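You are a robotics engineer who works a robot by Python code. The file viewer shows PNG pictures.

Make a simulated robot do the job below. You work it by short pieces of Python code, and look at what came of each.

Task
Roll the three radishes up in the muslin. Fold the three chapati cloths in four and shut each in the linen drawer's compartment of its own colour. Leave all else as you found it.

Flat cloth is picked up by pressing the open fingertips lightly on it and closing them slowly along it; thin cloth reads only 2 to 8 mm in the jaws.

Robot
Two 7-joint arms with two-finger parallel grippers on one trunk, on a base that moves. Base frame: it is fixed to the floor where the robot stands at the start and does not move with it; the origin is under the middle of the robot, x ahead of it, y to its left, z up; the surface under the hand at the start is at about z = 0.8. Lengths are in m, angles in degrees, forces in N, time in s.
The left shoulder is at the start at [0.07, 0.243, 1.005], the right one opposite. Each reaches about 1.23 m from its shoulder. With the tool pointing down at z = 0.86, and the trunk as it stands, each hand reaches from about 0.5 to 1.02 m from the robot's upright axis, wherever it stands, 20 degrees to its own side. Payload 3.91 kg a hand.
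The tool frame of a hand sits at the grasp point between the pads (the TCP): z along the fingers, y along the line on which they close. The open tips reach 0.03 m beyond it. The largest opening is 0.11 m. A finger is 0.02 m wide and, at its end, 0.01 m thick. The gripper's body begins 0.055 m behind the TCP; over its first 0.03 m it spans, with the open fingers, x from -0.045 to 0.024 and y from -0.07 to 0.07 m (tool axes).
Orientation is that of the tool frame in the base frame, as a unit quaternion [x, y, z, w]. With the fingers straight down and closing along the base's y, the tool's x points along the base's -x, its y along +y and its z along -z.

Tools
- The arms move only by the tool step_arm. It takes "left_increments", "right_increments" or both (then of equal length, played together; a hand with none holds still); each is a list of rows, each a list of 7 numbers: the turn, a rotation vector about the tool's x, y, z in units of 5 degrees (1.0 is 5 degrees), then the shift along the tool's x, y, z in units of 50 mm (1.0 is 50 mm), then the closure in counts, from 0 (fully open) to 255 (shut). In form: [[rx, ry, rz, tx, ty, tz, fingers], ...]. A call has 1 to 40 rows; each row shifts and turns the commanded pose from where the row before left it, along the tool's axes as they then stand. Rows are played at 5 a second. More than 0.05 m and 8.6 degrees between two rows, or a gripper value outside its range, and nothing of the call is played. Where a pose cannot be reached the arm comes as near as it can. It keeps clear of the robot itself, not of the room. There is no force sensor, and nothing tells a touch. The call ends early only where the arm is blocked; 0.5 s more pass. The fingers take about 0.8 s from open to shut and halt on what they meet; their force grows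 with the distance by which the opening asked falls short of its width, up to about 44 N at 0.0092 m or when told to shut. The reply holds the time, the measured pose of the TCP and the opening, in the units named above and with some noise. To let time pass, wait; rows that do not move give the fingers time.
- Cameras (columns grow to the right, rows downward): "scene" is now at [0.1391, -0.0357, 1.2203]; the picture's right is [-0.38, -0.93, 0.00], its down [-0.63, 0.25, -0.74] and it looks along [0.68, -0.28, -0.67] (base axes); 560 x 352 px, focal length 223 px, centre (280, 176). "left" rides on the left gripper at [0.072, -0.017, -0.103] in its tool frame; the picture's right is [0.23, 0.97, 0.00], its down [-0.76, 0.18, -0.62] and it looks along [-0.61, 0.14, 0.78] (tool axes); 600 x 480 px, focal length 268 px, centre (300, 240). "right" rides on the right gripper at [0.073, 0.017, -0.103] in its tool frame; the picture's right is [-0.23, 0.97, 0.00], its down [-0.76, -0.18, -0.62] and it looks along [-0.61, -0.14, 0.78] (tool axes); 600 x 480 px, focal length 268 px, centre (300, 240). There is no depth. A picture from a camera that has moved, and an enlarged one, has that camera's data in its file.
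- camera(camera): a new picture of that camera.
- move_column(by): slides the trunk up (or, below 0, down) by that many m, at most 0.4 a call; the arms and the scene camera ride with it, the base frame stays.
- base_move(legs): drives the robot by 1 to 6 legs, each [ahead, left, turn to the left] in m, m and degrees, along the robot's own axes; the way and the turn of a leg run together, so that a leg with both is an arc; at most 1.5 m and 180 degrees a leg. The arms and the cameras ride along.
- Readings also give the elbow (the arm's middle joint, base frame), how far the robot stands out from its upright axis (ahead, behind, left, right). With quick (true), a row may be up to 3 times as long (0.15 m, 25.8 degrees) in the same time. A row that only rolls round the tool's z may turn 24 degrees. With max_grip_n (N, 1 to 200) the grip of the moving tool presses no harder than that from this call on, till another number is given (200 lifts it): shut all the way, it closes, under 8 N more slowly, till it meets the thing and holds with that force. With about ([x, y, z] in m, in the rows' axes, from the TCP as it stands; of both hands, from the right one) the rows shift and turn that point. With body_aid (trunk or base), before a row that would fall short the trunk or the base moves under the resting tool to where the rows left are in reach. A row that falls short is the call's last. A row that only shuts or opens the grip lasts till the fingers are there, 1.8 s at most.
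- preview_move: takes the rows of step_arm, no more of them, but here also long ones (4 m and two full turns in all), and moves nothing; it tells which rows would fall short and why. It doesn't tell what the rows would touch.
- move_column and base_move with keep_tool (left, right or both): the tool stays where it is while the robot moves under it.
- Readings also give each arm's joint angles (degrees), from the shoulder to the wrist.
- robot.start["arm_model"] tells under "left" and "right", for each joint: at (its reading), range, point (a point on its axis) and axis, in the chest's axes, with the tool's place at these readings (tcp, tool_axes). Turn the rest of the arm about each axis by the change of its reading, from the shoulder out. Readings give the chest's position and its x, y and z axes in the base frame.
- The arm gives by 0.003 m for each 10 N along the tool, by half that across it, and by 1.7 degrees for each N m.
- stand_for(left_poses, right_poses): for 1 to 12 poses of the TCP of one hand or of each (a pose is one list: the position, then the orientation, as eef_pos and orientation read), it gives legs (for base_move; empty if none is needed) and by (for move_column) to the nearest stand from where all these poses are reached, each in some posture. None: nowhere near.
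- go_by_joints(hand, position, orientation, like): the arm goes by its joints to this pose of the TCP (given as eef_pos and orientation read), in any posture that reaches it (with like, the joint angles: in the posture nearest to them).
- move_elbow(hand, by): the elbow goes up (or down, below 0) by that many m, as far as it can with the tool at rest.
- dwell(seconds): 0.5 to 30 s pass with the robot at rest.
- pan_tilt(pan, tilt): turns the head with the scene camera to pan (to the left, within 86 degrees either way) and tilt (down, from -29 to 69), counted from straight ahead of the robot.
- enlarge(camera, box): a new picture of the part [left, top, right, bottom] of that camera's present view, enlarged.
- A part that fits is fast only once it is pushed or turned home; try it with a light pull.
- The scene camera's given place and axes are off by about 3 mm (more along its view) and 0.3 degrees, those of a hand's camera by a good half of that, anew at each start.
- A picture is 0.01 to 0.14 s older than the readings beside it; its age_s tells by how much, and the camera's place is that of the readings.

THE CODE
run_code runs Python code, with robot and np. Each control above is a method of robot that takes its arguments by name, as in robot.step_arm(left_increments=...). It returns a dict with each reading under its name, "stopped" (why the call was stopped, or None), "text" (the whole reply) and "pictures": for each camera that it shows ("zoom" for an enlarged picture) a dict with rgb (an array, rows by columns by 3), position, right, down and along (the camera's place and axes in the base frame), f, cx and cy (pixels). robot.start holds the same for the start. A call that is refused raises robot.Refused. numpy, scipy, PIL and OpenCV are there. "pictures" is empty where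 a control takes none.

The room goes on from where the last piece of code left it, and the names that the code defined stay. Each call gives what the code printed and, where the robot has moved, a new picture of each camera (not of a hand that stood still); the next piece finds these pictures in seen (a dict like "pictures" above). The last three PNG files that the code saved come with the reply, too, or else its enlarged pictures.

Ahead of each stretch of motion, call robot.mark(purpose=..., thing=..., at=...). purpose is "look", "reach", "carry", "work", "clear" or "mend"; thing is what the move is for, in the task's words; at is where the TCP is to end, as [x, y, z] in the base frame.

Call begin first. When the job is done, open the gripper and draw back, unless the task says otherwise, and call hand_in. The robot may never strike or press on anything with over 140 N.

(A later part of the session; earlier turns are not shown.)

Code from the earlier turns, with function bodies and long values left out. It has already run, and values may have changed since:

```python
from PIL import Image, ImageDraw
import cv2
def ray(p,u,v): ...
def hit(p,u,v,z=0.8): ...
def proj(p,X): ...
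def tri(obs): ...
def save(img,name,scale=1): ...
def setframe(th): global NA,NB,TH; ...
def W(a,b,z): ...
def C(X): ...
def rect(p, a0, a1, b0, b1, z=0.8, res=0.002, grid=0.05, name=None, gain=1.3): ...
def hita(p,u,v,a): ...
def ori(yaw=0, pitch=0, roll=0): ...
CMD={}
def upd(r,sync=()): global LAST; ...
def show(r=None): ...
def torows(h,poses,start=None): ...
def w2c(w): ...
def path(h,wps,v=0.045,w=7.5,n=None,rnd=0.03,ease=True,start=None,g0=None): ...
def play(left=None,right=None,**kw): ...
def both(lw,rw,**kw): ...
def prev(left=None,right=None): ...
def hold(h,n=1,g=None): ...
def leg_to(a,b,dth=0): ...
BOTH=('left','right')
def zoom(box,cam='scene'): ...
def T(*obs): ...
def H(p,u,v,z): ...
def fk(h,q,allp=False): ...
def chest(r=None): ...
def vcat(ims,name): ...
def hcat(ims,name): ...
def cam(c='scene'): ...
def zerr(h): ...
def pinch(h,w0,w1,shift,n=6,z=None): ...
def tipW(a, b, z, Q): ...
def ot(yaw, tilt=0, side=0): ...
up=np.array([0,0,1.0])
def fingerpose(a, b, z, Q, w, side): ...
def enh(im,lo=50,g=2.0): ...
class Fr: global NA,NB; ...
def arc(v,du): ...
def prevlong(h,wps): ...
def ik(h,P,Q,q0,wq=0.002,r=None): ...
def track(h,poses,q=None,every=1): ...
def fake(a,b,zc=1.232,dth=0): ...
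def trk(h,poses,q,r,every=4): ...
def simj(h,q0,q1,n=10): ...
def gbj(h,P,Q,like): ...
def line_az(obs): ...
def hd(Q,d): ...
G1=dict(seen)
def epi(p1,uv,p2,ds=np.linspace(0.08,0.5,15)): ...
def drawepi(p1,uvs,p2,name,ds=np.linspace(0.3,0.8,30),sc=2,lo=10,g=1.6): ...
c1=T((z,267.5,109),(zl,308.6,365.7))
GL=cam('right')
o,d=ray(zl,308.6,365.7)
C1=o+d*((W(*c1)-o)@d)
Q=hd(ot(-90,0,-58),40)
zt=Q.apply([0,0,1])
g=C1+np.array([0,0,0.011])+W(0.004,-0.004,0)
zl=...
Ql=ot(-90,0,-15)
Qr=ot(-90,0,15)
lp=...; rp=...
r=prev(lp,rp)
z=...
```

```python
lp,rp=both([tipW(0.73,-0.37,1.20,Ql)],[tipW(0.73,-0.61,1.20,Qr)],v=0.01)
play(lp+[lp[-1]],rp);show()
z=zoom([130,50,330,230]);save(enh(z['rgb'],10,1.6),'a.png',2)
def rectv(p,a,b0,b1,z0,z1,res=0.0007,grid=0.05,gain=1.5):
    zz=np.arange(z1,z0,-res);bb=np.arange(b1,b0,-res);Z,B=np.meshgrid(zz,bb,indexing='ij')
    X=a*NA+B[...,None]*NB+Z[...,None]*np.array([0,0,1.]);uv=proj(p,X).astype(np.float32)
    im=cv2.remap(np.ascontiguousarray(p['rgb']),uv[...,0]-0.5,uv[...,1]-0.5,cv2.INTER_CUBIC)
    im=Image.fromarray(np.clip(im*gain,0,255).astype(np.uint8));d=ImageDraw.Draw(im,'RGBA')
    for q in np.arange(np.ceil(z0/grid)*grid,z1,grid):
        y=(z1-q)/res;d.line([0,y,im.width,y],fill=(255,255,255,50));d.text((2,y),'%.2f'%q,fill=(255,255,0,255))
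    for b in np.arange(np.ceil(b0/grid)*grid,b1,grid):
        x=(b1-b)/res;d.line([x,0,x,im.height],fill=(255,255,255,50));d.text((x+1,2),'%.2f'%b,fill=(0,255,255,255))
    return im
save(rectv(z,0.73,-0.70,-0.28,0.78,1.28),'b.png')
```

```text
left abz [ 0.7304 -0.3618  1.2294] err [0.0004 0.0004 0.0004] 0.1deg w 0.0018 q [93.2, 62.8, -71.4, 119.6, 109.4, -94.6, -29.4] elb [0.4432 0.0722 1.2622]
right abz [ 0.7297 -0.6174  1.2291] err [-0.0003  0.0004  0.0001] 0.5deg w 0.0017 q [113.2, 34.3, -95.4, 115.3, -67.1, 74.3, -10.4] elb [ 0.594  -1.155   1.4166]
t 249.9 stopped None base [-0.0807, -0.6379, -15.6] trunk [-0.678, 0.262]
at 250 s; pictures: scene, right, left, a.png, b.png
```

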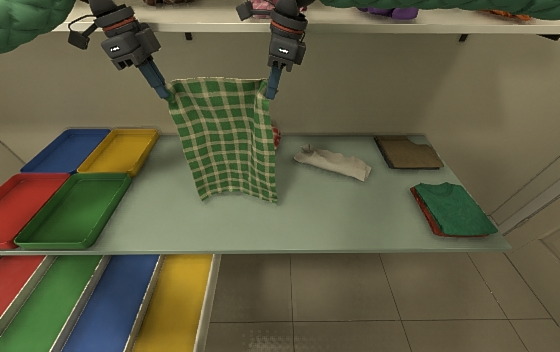

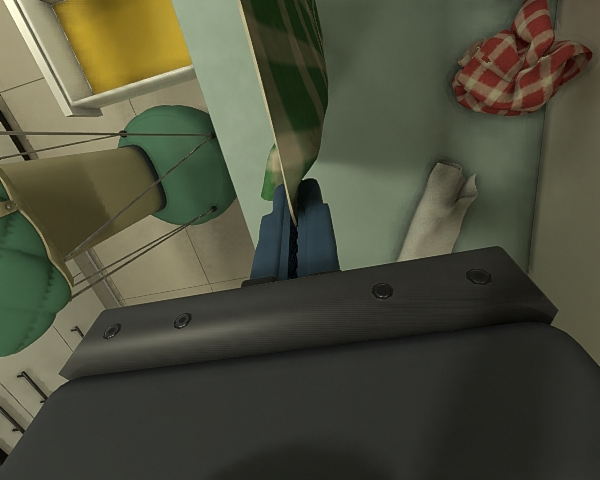

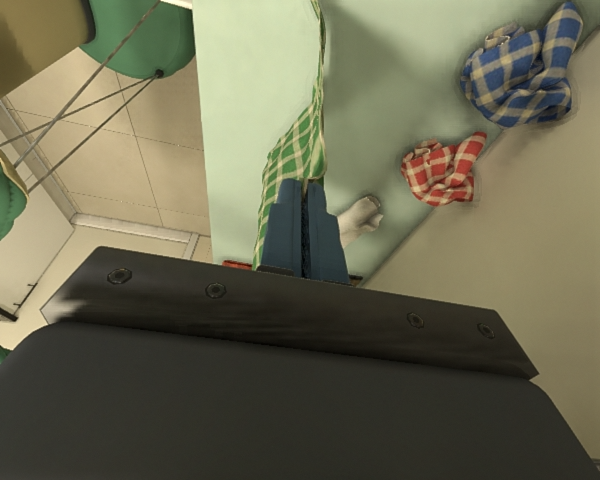

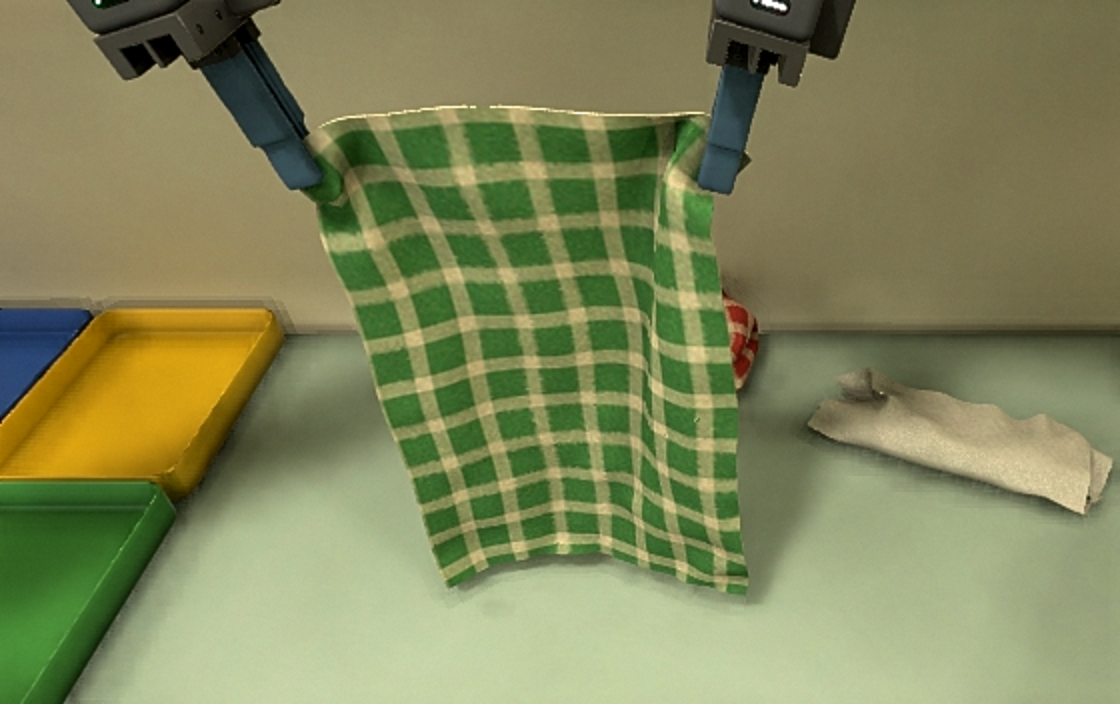

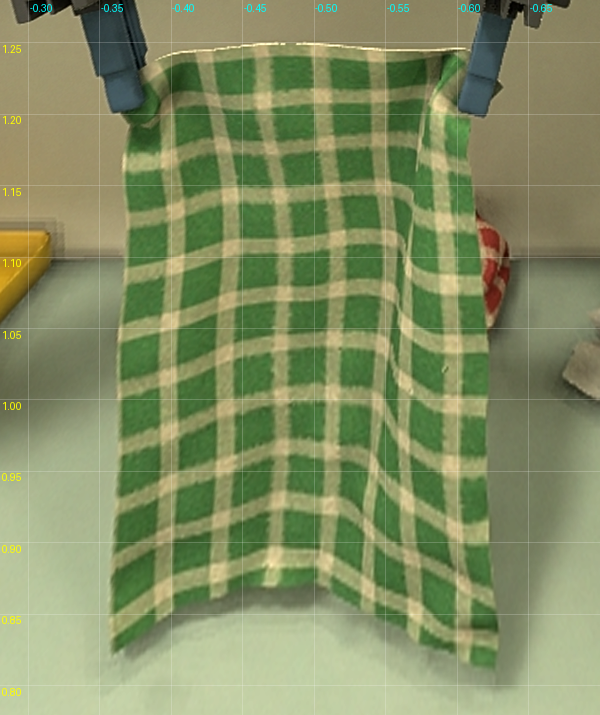

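```python
BC=-0.49;HW=0.124
def two(a,z,tilt,side=12,bc=None,hw=None):
    bc=BC if bc is None else bc;hw=HW if hw is None else hw
    return tipW(a,bc+hw,z,ot(-90,tilt,-side)),tipW(a,bc-hw,z,ot(-90,tilt,side))
def two_path(pts,**kw):
    w=[two(*p) for p in pts];return both([x[0] for x in w],[x[1] for x in w],**kw)
lay=[(0.575,1.195,0),(0.60,1.15,-5),(0.70,1.065,-15),(0.85,0.935,-20)]
fold=[(0.83,0.95,-8),(0.78,0.955,5),(0.68,0.885,22),(0.625,0.812,30)]
lp,rp=two_path(lay+fold,v=0.03,w=6)
print(len(lp));track('left',lp,every=4);track('right',rp,every=4);r=prev(lp,rp)
```

```text
31
0 [ 0.71 -0.36  1.23] [ 93.  63. -72. 121. 109. -95. -28.] 0.000 elb [0.44 0.08 1.26]
4 [ 0.59 -0.36  1.22] [ 95.  70. -70. 135. 113. -95. -21.] 0.000 elb [0.38 0.11 1.26]
8 [ 0.64 -0.36  1.15] [ 88.  67. -75. 129. 111. -94. -25.] 0.000 elb [0.41 0.1  1.23]
12 [ 0.73 -0.36  1.07] [ 83.  60. -80. 116. 109. -94. -32.] 0.000 elb [0.47 0.07 1.2 ]
16 [ 0.82 -0.36  1.  ] [ 80.  53. -83. 101. 105. -94. -40.] 0.000 elb [0.52 0.02 1.17]
20 [ 0.82 -0.36  0.98] [ 78.  56. -82. 106.  95. -85. -40.] 0.000 elb [0.5  0.04 1.17]
24 [ 0.72 -0.36  0.95] [ 73.  67. -84. 127.  74. -70. -30.] 0.000 elb [0.41 0.1  1.16]
28 [ 0.64 -0.36  0.87] [ 62.  73. -89. 139.  43. -60. -17.] 0.000 elb [0.34 0.12 1.14]
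30 [ 0.61 -0.36  0.84] [ 57.  74. -91. 140.  31. -57. -12.] 0.000 elb [0.32 0.12 1.13]
0 [ 0.71 -0.62  1.23] [113.  35. -96. 117. -67.  74. -10.] 0.000 elb [ 0.59 -1.15  1.41]
4 [ 0.59 -0.62  1.22] [117.  36. -95. 130. -66.  72.   2.] 0.000 elb [ 0.58 -1.16  1.44]
8 [ 0.64 -0.62  1.15] [109.  35. -99. 124. -66.  72.  -4.] 0.000 elb [ 0.6  -1.15  1.38]
12 [ 0.73 -0.62  1.07] [ 101.   32. -102.  111.  -64.   74.  -16.] 0.000 elb [ 0.63 -1.13  1.32]
16 [ 0.82 -0.62  1.  ] [  95.   28. -103.   96.  -64.   75.  -26.] 0.000 elb [ 0.66 -1.1   1.27]
20 [ 0.82 -0.62  0.98] [  96.   29. -106.  102.  -76.   67.  -22.] 0.000 elb [ 0.65 -1.11  1.28]
24 [ 0.72 -0.62  0.95] [  97.   33. -111.  122. -108.   61.    3.] 0.000 elb [ 0.64 -1.13  1.28]
28 [ 0.64 -0.62  0.87] [  88.   31. -116.  133. -140.   69.   23.] 0.000 elb [ 0.64 -1.12  1.21]
30 [ 0.61 -0.62  0.84] [  84.   30. -118.  134. -150.   73.   27.] 0.000 elb [ 0.65 -1.11  1.17]
every row is in reach
at 252 s; pictures: scene
```

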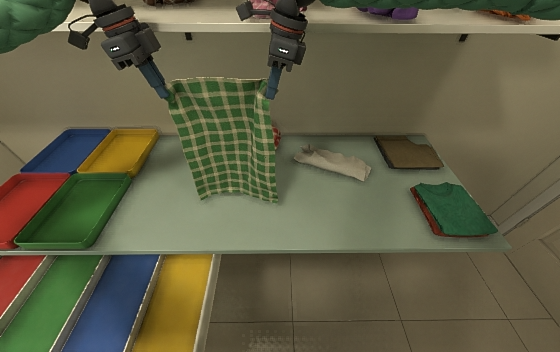

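```python
robot.mark(purpose='work',thing='green chapati cloth',at=list(W(0.865,-0.49,0.955)))
lp,rp=two_path([(0.595,1.20,0)],v=0.025,w=6)
play(lp+[lp[-1]],rp)
lp,rp=two_path([(0.62,1.15,-3),(0.725,1.05,-8),(0.865,0.925,-15)],v=0.025,w=6)
play(lp,rp);show()
z=zoom([160,120,320,260]);save(enh(z['rgb'],10,1.6),'a.png',1.5)
save(rect(z,0.53,0.93,-0.70,-0.28,z=0.802,res=0.0007,gain=1.5),'b.png')
```

```text
left abz [ 0.8721 -0.3599  0.9549] err [-0.0005 -0.0002  0.0016] 0.2deg w 0.0018 q [78.8, 51.0, -83.7, 96.0, 101.2, -89.9, -43.7] elb [0.53   0.0051 1.1629]
right abz [ 0.8715 -0.6208  0.9548] err [-0.001  -0.0006  0.0015] 0.4deg w 0.0017 q [93.9, 26.0, -104.8, 91.4, -68.3, 72.8, -29.0] elb [ 0.6633 -1.0828  1.2572]
t 257.8 stopped None base [-0.0807, -0.6379, -15.6] trunk [-0.678, 0.262]
at 258 s; pictures: scene, right, left, a.png, b.png
```

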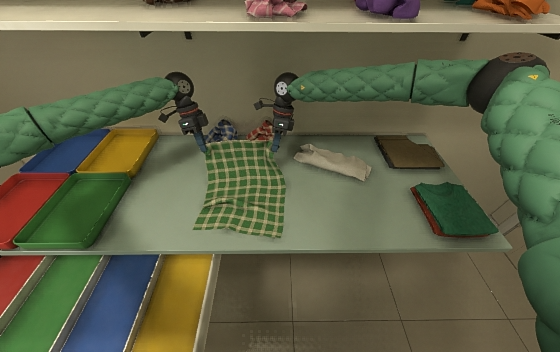

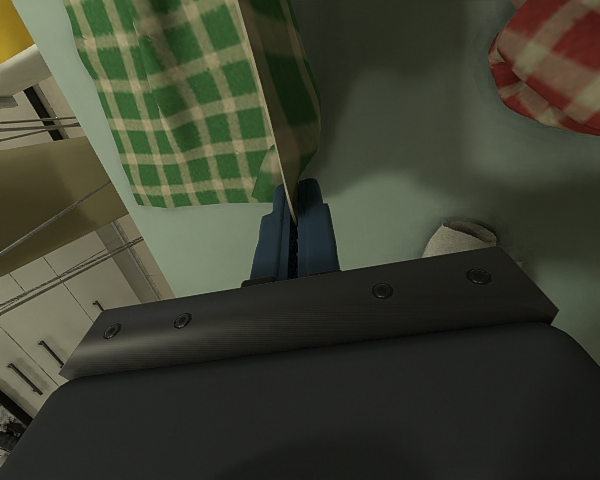

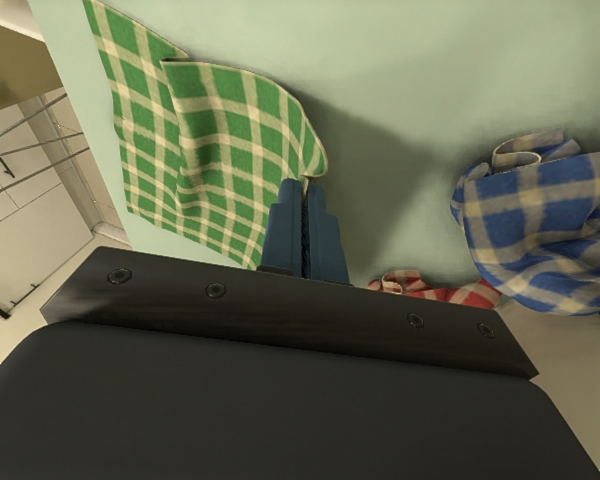

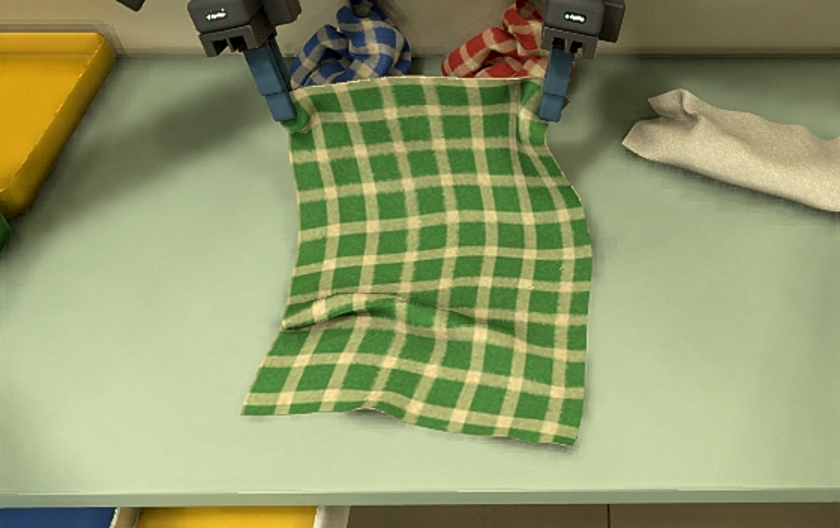

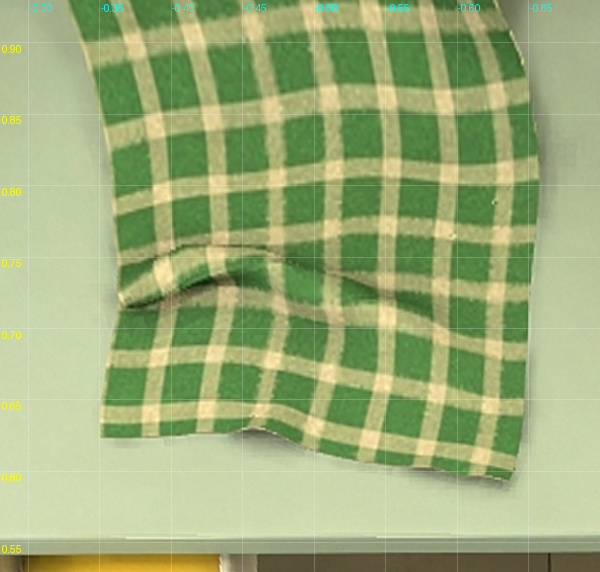

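```python
robot.mark(purpose='mend',thing='green chapati cloth',at=list(W(0.885,-0.49,0.955)))
lp,rp=two_path([(0.80,1.02,-3),(0.755,1.10,0)],v=0.025,w=6)
play(lp,rp)
z0=zoom([160,90,320,260])
lp,rp=two_path([(0.80,1.03,0),(0.89,0.925,-8)],v=0.02,w=6)
play(lp,rp);show()
z=zoom([160,120,320,260]);hcat([enh(z0['rgb'],10,1.6),enh(z['rgb'],10,1.6)],'a.png')
save(rect(z,0.53,0.93,-0.70,-0.28,z=0.802,res=0.0007,gain=1.5),'b.png')
```

```text
STOPPED time_s: 260.4
left_eef_pos: [0.6407, -0.5524, 1.0976]
left_orientation: [0.791, 0.603, -0.09, 0.053]
left_grip_width: 0.0018
left_joint angles: [86.1, 61.7, -78.8, 117.4, 99.5, -88.6, -33.5]
left_elbow: [0.4554, -0.059, 1.2211]
right_eef_pos: [0.5679, -0.805, 1.0955]
right_orientation: [0.794, 0.6, 0.069, -0.072]
right_grip_width: 0.0017
right_joint angles: [106.3, 32.2, -103.3, 112.6, -74.9, 69.9, -13.1]
right_elbow: [0.2932, -1.2615, 1.3579]
left joints allow a turn about the tool's z of: [130.0, -200.0]
right joints allow a turn about the tool's z of: [220.0, -160.0]
trunk travel left (down, up): [-0.675, 0.265]
robot x, y, heading: [-0.0808, -0.6379, -15.6]
stands out: [0.735, 0.27, 0.791, 0.582]
chest position: [-0.0727, -0.6361, 1.2322]
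chest axes: [[0.9621, -0.2728, -0.0062], [0.2728, 0.9621, -0.0017], [0.0064, -0.0001, 1.0]]
head pan, tilt: [0.0, 44.9]
stopped in row 10 (left hand): the arm was blocked; the commanded pose is now the measured one
Traceback (most recent call last):
  File "code98", line 3, in <module>
    play(lp,rp)
    ~~~~^^^^^^^
  File "code5", line 67, in play
    print('STOPPED',r['text']);upd(r,sync=list(L));raise RuntimeError('stopped')
                                                   ^^^^^^^^^^^^^^^^^^^^^^^^^^^^^
RuntimeError: stopped
at 260 s; pictures: scene, right, left
```

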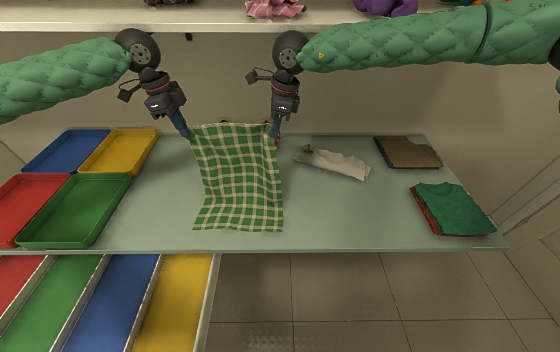

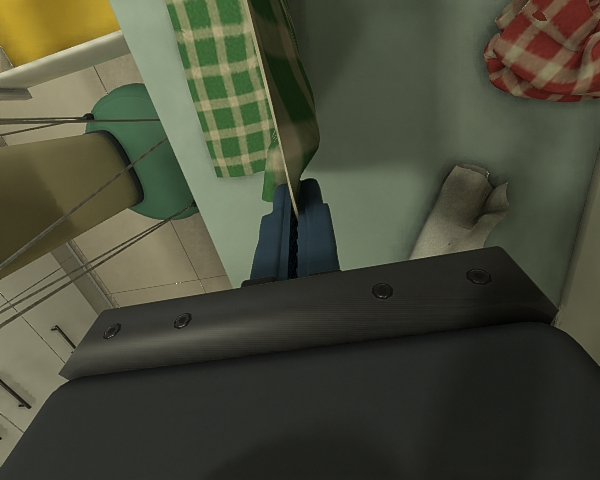

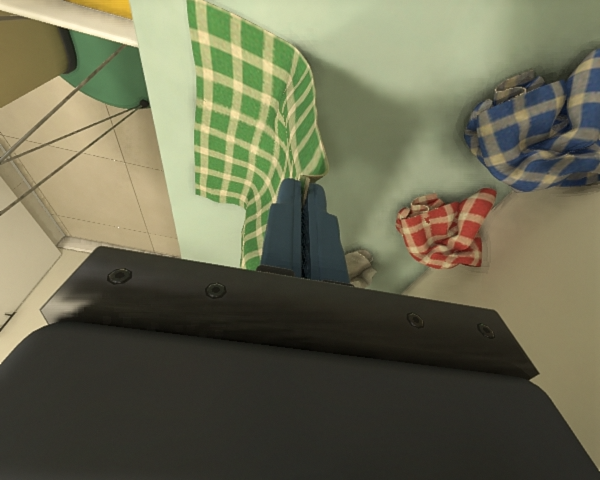

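```python
show()
sc=seen['scene']
print('lower',line_az([(sc,200,33),(sc,350,34),(G1['left'],450,248),(G1['left'],580,268)]))
print('upper',line_az([(sc,200,23),(sc,350,24),(G1['left'],450,265),(G1['left'],580,301)]))
cp,cR=chest()
for h in BOTH:
    p,M,pts=fk(h,LAST[h+'_joint angles'],True);print(h,'wrist',C(cR@pts[5]+cp),'elb',C(cR@pts[3]+cp))
z1=zoom([90,0,330,150]);save(enh(z1['rgb'],0,1.5),'a.png',2)
save(G1['left']['rgb'][200:400,300:600],'b.png',3)
for i,(P,Q,g) in enumerate(lp): print(i+1,C(P).round(3))
```

```text
left abz [ 0.7656 -0.3598  1.0976] err [0. 0. 0.] 0.0deg w 0.0018 q [86.1, 61.7, -78.8, 117.4, 99.5, -88.6, -33.5] elb [0.4545 0.0656 1.2211]
right abz [ 0.7635 -0.6226  1.0955] err [0. 0. 0.] 0.0deg w 0.0017 q [106.3, 32.2, -103.3, 112.6, -74.9, 69.9, -13.1] elb [ 0.6216 -1.1362  1.3579]
t 260.4 stopped stopped in row 10 (left hand): the arm was blocked; the commanded pose is now the measured one base [-0.0808, -0.6379, -15.6] trunk [-0.675, 0.265]
lower (array([0.812 , 1.3129]), array([-0.0008,  0.0008, -0.    ,  0.    ]))
upper (array([0.8315, 1.3279]), array([-0.0008,  0.0007,  0.001 , -0.001 ]))
left wrist [ 0.7604 -0.317   1.2895] elb [0.4526 0.0713 1.218 ]
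right wrist [ 0.7608 -0.6559  1.2878] elb [ 0.6193 -1.1302  1.3629]
1 [ 0.864 -0.36   0.965]
2 [ 0.85  -0.36   0.983]
3 [ 0.836 -0.36   1.002]
4 [ 0.822 -0.36   1.021]
5 [ 0.809 -0.36   1.04 ]
6 [ 0.796 -0.36   1.06 ]
7 [ 0.784 -0.36   1.08 ]
8 [ 0.772 -0.36   1.1  ]
9 [ 0.76 -0.36  1.12]
10 [ 0.755 -0.36   1.129]
at 262 s; pictures: a.png, b.png
```

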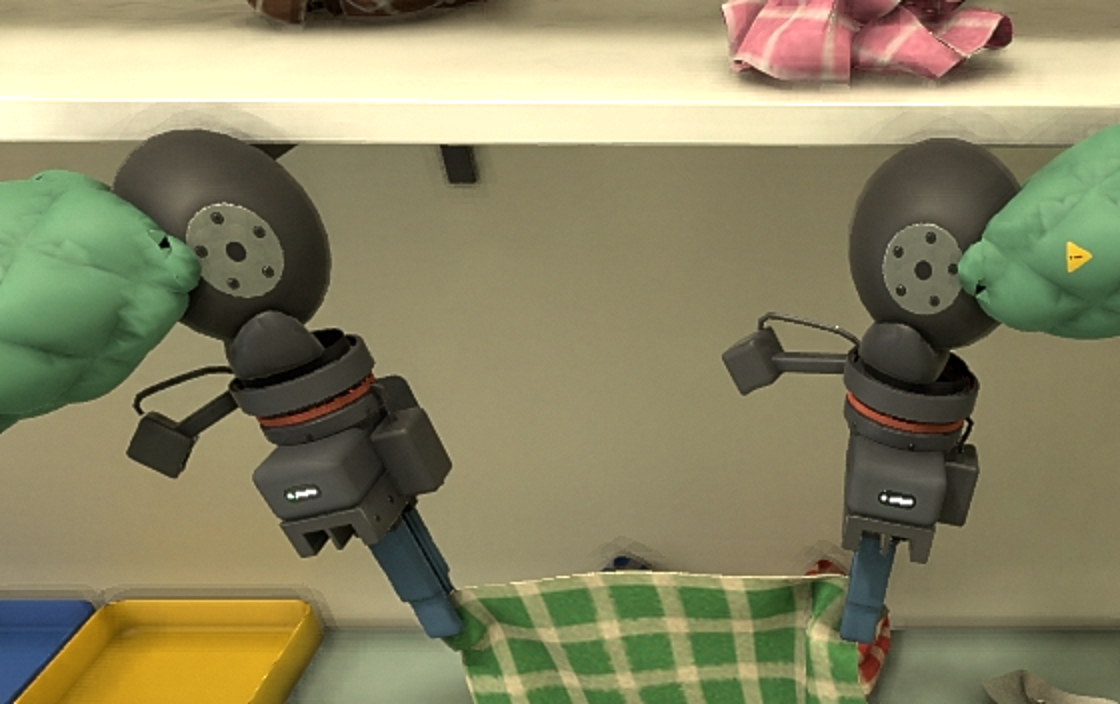

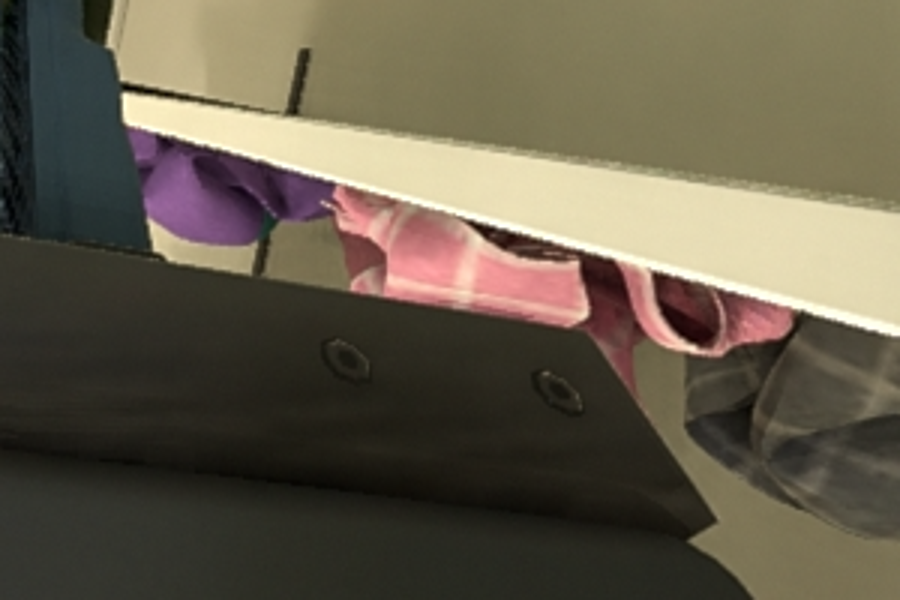

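```python
def shelf_clear(poses):
    m=9
    for P,Q,g in poses:
        for off,rad in [((0,0,-0.19),0.057),((0,0.06,-0.07),0.025),((0,-0.06,-0.07),0.025),((0.075,0,-0.105),0.025),((-0.03,0,-0.11),0.035),((0,0,0.02),0.02)]:
            c=C(P+Q.apply(off));da=max(0.808-c[0],0);dz=max(1.308-c[2],c[2]-1.55,0)
            m=min(m,np.hypot(da,dz)-rad,1.135-c[0]-rad)
    return round(m,3)
lp,rp=two_path([(0.785,1.025,8),(0.835,0.98,3),(0.89,0.925,-8)],v=0.02,w=6)
print([shelf_clear(lp[i:i+1]) for i in range(len(lp))],shelf_clear(rp))
play(lp,rp);show()
z=zoom([160,120,320,260]);save(enh(z['rgb'],10,1.6),'a.png',1.5)
save(rect(z,0.53,0.93,-0.70,-0.28,z=0.802,res=0.0007,gain=1.5),'b.png')
```

```text
[np.float64(-0.002), np.float64(0.016), np.float64(0.029), np.float64(0.033), np.float64(0.041), np.float64(0.053), np.float64(0.066), np.float64(0.079), np.float64(0.092), np.float64(0.106), np.float64(0.113)] -0.001
left abz [ 0.8977 -0.3589  0.9499] err [ 0.0036  0.0008 -0.0042] 0.3deg w 0.0018 q [79.0, 50.8, -83.6, 95.4, 96.7, -85.4, -45.4] elb [0.5312 0.0007 1.1613]
right abz [ 0.8996 -0.62    0.9503] err [ 0.0055  0.0002 -0.0038] 0.4deg w 0.0017 q [94.6, 25.6, -105.6, 90.7, -73.5, 68.9, -29.3] elb [ 0.6603 -1.0787  1.2576]
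t 264.7 stopped None base [-0.0807, -0.6379, -15.6] trunk [-0.675, 0.265]
at 265 s; pictures: scene, right, left, a.png, b.png
```

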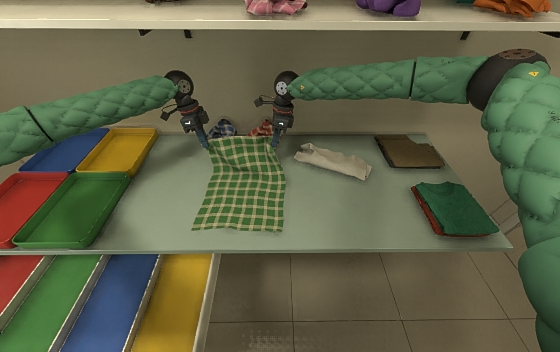

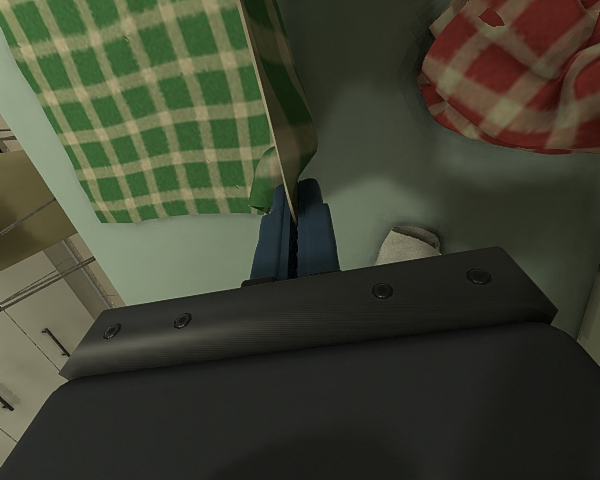

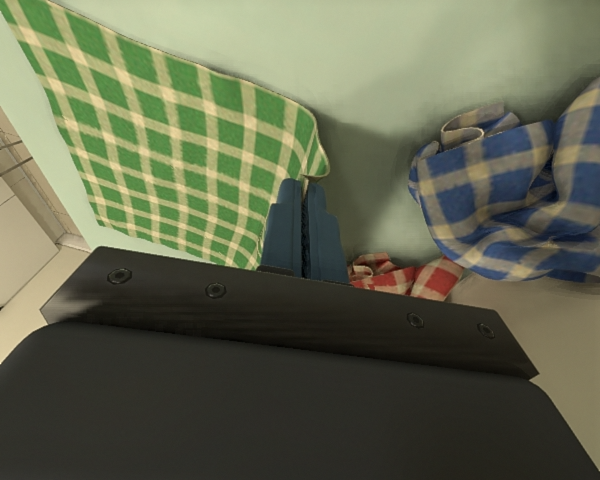

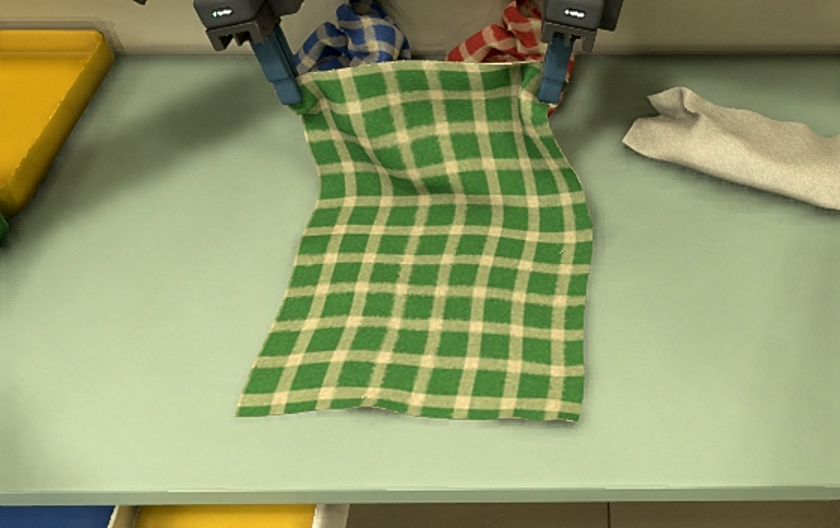

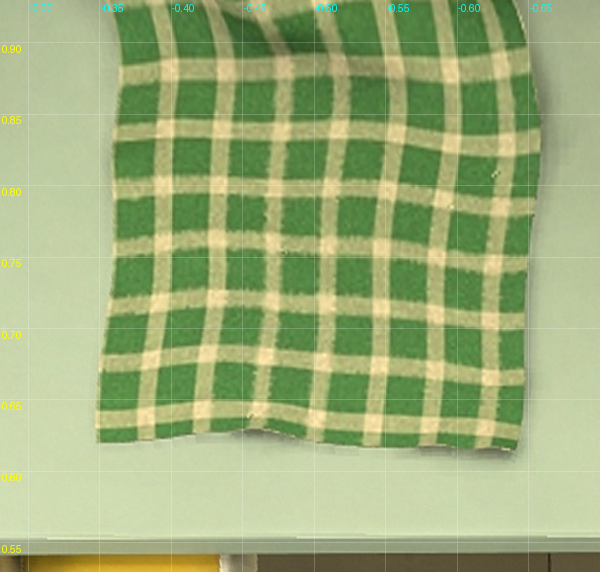

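```python
upd(LAST,BOTH)
robot.mark(purpose='work',thing='green chapati cloth',at=list(W(0.63,-0.497,0.84)))
BC=-0.497;HW=0.126
lp,rp=two_path([(0.85,0.955,0),(0.79,0.965,10),(0.70,0.895,24),(0.652,0.825,30)],v=0.022,w=6)
print(shelf_clear(lp),shelf_clear(rp));r=prev(lp,rp)
play(lp,rp);show()
z=zoom([160,130,320,260]);save(enh(z['rgb'],10,1.6),'a.png',1.5)
a=rect(cam('left'),0.56,0.88,-0.50,-0.30,z=0.803,res=0.0006,gain=1.0,grid=0.02);b=rect(cam('right'),0.56,0.88,-0.70,-0.50,z=0.803,res=0.0006,gain=1.4,grid=0.02);hcat([a,b],'b.png')
```

```text
0.077 0.077
every row is in reach
left abz [ 0.638  -0.3656  0.8514] err [ 0.0007 -0.0008  0.001 ] 0.4deg w 0.0018 q [60.2, 72.9, -89.9, 139.1, 35.4, -58.3, -13.8] elb [0.3368 0.1122 1.1348]
right abz [ 0.6363 -0.6282  0.8528] err [-0.001   0.001   0.0024] 0.6deg w 0.0017 q [89.9, 29.7, -120.0, 133.8, -146.3, 69.5, 27.6] elb [ 0.6496 -1.118   1.2122]
t 268.9 stopped None base [-0.0807, -0.6379, -15.6] trunk [-0.675, 0.265]
at 269 s; pictures: scene, right, left, a.png, b.png
```

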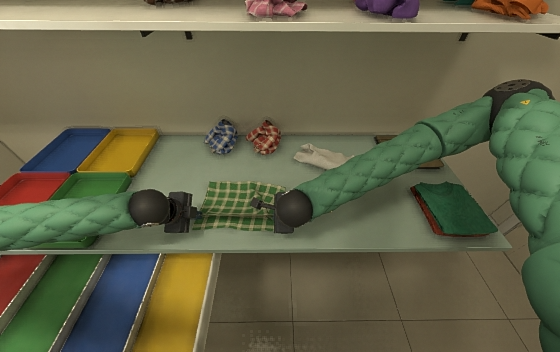

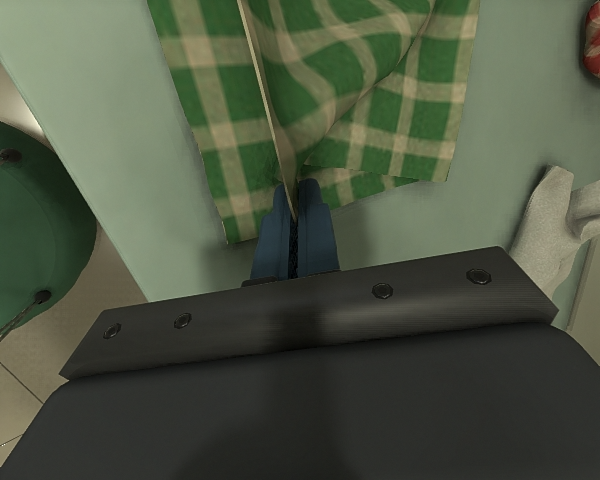

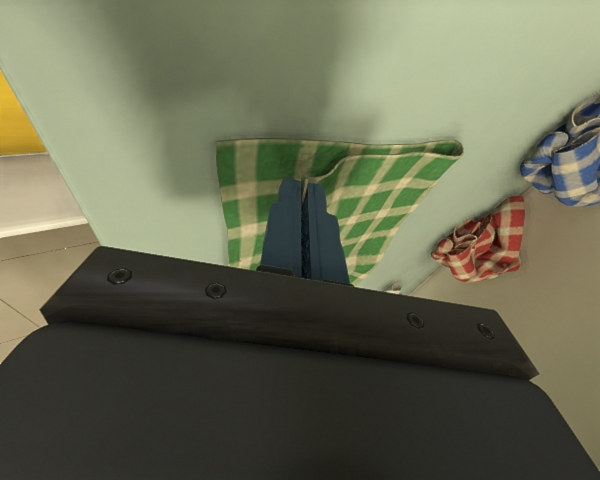

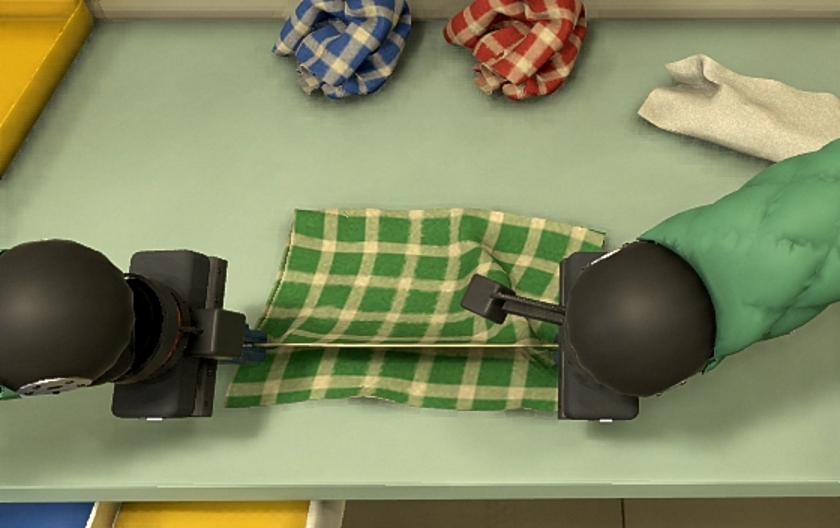

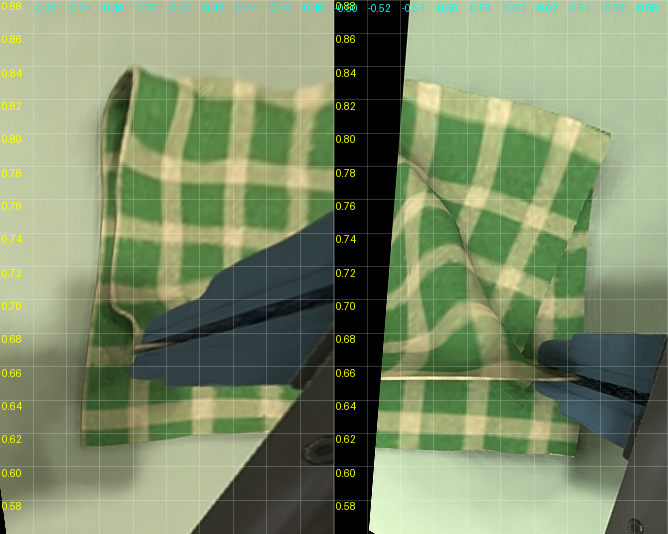

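```python
lp,rp=both([tipW(0.648,-0.366,0.812,ot(-90,32,-6))],[tipW(0.650,-0.627,0.812,ot(-90,32,4))],v=0.01,w=4)
play(lp,rp)
robot.mark(purpose='clear',thing='green chapati cloth',at=list(W(0.62,-0.49,0.92)))
lp,rp=both([tipW(0.638,-0.366,0.816,ot(-90,28,-6))+(w2c(0.024),),tipW(0.612,-0.366,0.822,ot(-90,18,-6))+(w2c(0.03),),tipW(0.605,-0.36,0.87,ot(-90,8,-3)),(W(0.68,-0.30,0.95),ot(-50))],
           [tipW(0.640,-0.627,0.816,ot(-90,28,4))+(w2c(0.024),),tipW(0.614,-0.627,0.822,ot(-90,18,4))+(w2c(0.03),),tipW(0.605,-0.635,0.87,ot(-90,8,3)),(W(0.66,-0.70,0.95),ot(-50))],v=0.018,w=6,rnd=0.008)
r=prev(lp,rp);play(lp,rp);show()
z=zoom([170,150,310,250]);save(enh(z['rgb'],10,1.6),'a.png',1.5)
save(rect(z,0.55,0.88,-0.70,-0.28,z=0.804,res=0.0006,gain=1.5),'b.png')
```

```text
every row is in reach
left abz [ 0.6796 -0.3     0.951 ] err [-0.0004  0.      0.001 ] 0.3deg w 0.0302 q [74.6, 70.0, -83.2, 128.3, 80.7, -87.1, 8.7] elb [0.3804 0.1026 1.1777]
right abz [ 0.6621 -0.6996  0.9501] err [0.0021 0.0004 0.0001] 0.6deg w 0.0298 q [102.7, 36.1, -114.8, 127.5, -92.4, 69.9, -40.3] elb [ 0.6141 -1.1693  1.3146]
t 273.4 stopped None base [-0.0807, -0.6379, -15.6] trunk [-0.675, 0.265]
at 273 s; pictures: scene, right, left, a.png, b.png
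```

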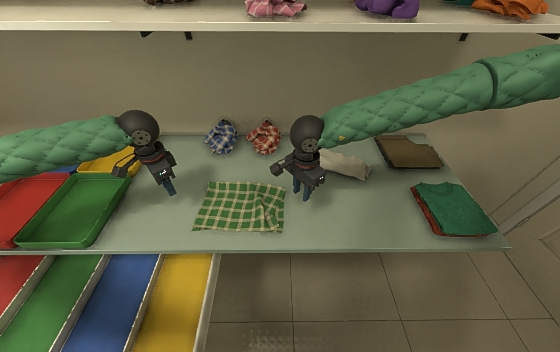

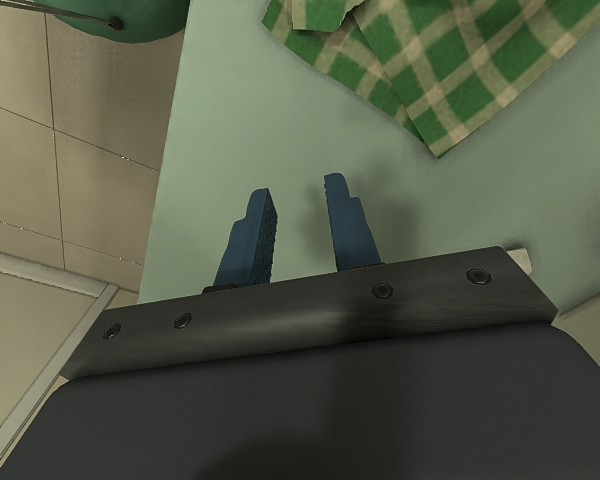

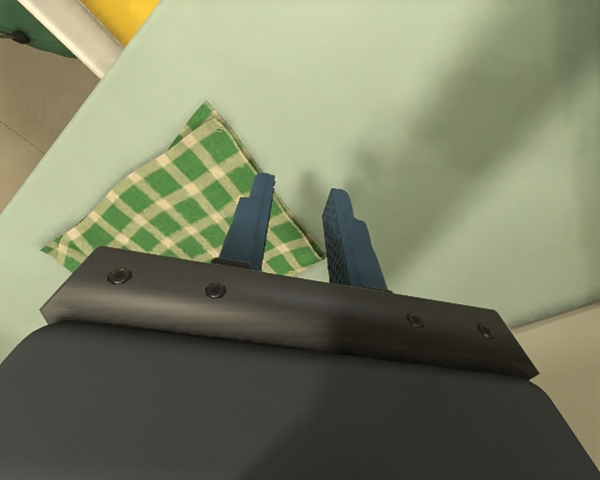

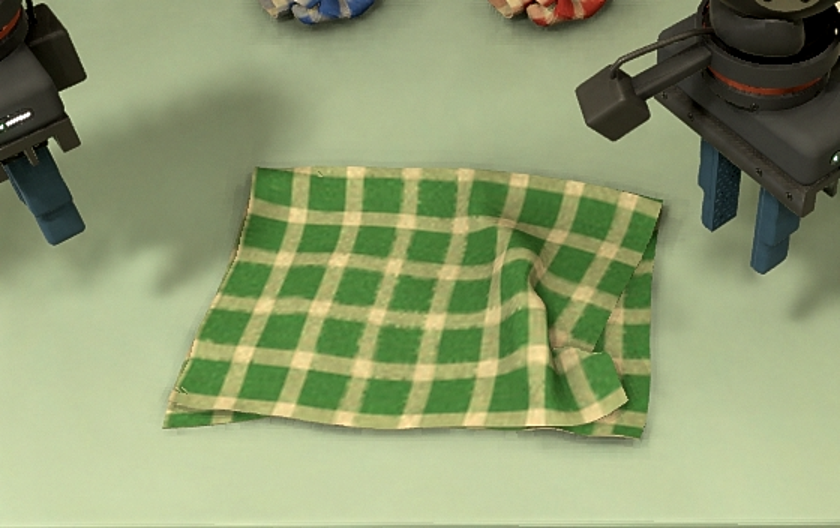

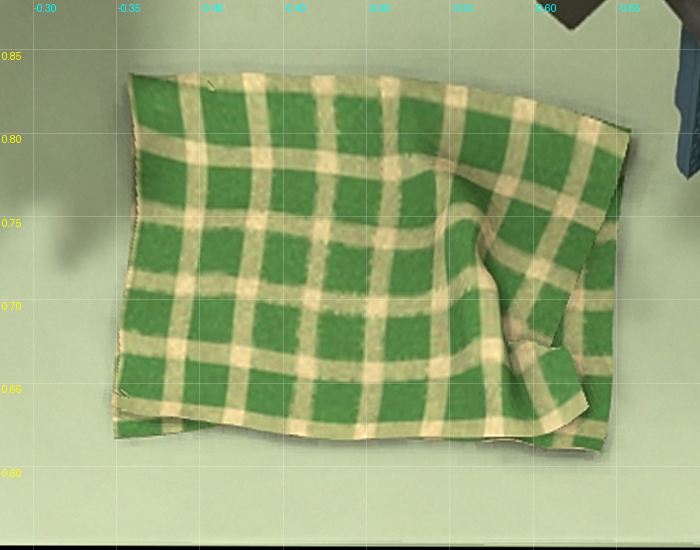

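```python
robot.mark(purpose='reach',thing='green chapati cloth',at=list(W(0.642,-0.497,0.832)))
Qn=ot(-3)
lp,rp=both([(W(0.642,-0.47,0.90),Qn,w2c(0.08)),(W(0.642,-0.497,0.87),),(W(0.642,-0.497,0.830),)],[(W(0.79,-0.62,0.93),ot(-20),w2c(0.07)),(W(0.814,-0.508,0.88),Qn,w2c(0.08)),(W(0.814,-0.508,0.830),)],v=0.028,w=6,rnd=0.015)
r=prev(lp,rp);play(lp,rp);show()
robot.mark(purpose='work',thing='green chapati cloth',at=list(W(0.642,-0.497,0.832)))
play(pinch('left',0.08,0.04,NA*0.0005,n=8),pinch('right',0.08,0.04,NA*0.0005,n=8));show()
z=zoom([170,150,310,250]);save(enh(z['rgb'],10,1.6),'a.png',1.5)
```

```text
every row is in reach
left abz [ 0.6431 -0.4964  0.8311] err [0.0011 0.0006 0.0011] 0.2deg w 0.0792 q [65.2, 48.3, -88.1, 128.2, 66.4, -87.3, 77.5] elb [ 0.5186 -0.0126  1.067 ]
right abz [ 0.8139 -0.5054  0.8308] err [-0.0001  0.0026  0.0008] 0.2deg w 0.0787 q [91.3, 11.8, -113.6, 93.5, -90.5, 66.3, -95.5] elb [ 0.6957 -0.9571  1.2274]
t 276.4 stopped None base [-0.0807, -0.6379, -15.6] trunk [-0.675, 0.265]
left abz [ 0.645  -0.4969  0.8328] err [0.0025 0.0001 0.0028] 0.3deg w 0.0405 q [65.1, 48.2, -87.9, 127.9, 66.6, -87.3, 77.4] elb [ 0.5159 -0.0155  1.0672]
right abz [ 0.814  -0.5066  0.8322] err [-0.0005  0.0014  0.0022] 0.3deg w 0.0404 q [91.2, 11.9, -113.4, 93.4, -90.4, 66.4, -95.7] elb [ 0.697  -0.9597  1.2249]
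t 280.2 stopped None base [-0.0807, -0.6379, -15.6] trunk [-0.675, 0.265]
at 280 s; pictures: scene, right, left, a.png
```

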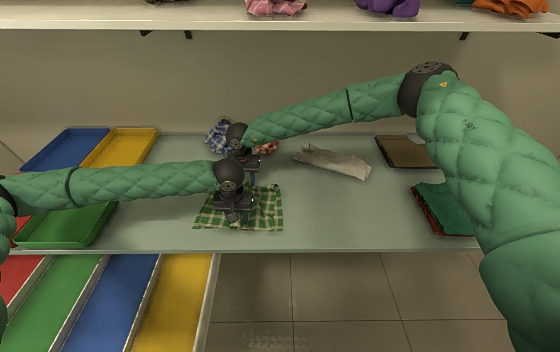

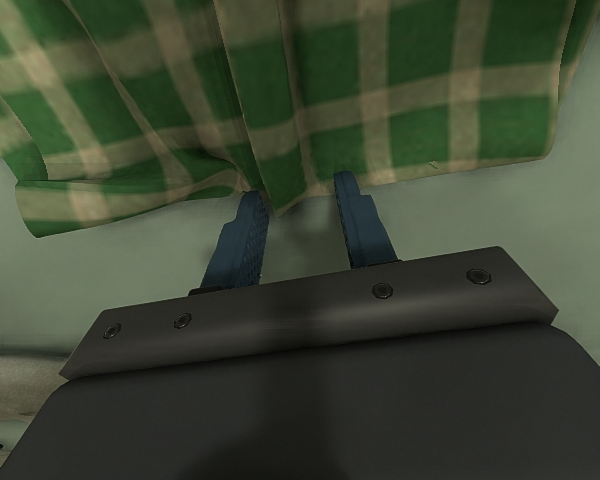

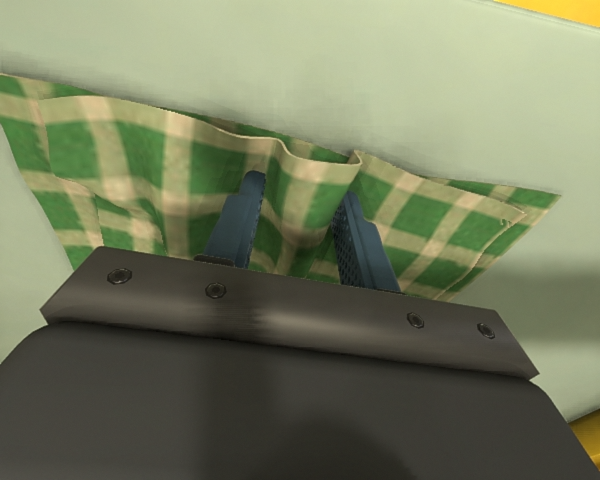

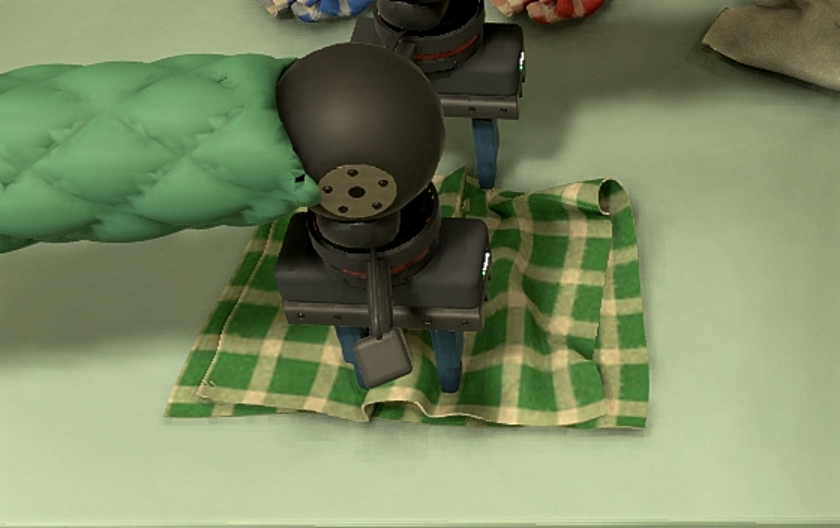

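```python
a=rect(seen['left'],0.58,0.70,-0.66,-0.33,z=0.802,res=0.0003,gain=1.0,grid=0.01)
b=rect(seen['right'],0.74,0.86,-0.66,-0.33,z=0.803,res=0.0003,gain=1.5,grid=0.01)
vcat([b,a],'a.png')
```

```text
at 280 s; pictures: a.png
```

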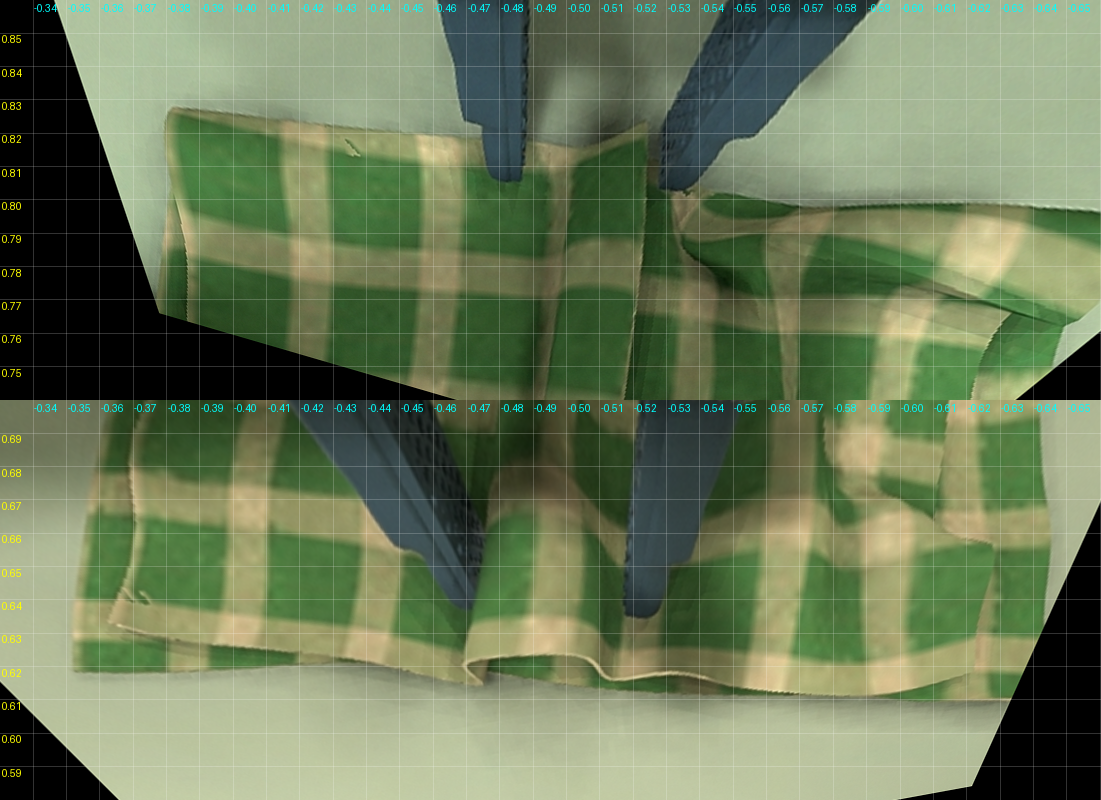

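```python
robot.mark(purpose='mend',thing='green chapati cloth',at=list(W(0.621,-0.495,0.832)))
Pr,Qr_=CMD['right']
rp=path('right',[(Pr+up*0.007,None,w2c(0.046)),(W(0.795,-0.509,0.837),),(W(0.795,-0.509,0.8295),)],v=0.008,rnd=0.002)
play(pinch('left',0.04,0.078,NA*0.016,n=6),rp)
lp=path('left',[(W(0.658,-0.497,0.846),),(W(0.622,-0.495,0.846),ot(-4),w2c(0.08))],v=0.015,rnd=0.004)
play(lp);show()
save(rect(cam('left'),0.58,0.70,-0.66,-0.33,z=0.802,res=0.0003,gain=1.0,grid=0.01),'a.png')
```

```text
left abz [ 0.6241 -0.4952  0.8447] err [ 0.0021 -0.0002 -0.0013] 0.3deg w 0.0797 q [65.6, 49.2, -88.2, 131.1, 66.7, -88.2, 78.5] elb [ 0.5124 -0.0078  1.0738]
right abz [ 0.7937 -0.5081  0.8318] err [-0.0013  0.0009  0.0023] 0.3deg w 0.0464 q [91.4, 12.3, -113.6, 96.1, -91.4, 66.4, -93.3] elb [ 0.6971 -0.9605  1.2291]
t 283.7 stopped None base [-0.0807, -0.6379, -15.6] trunk [-0.675, 0.265]
at 284 s; pictures: scene, right, left, a.png
```

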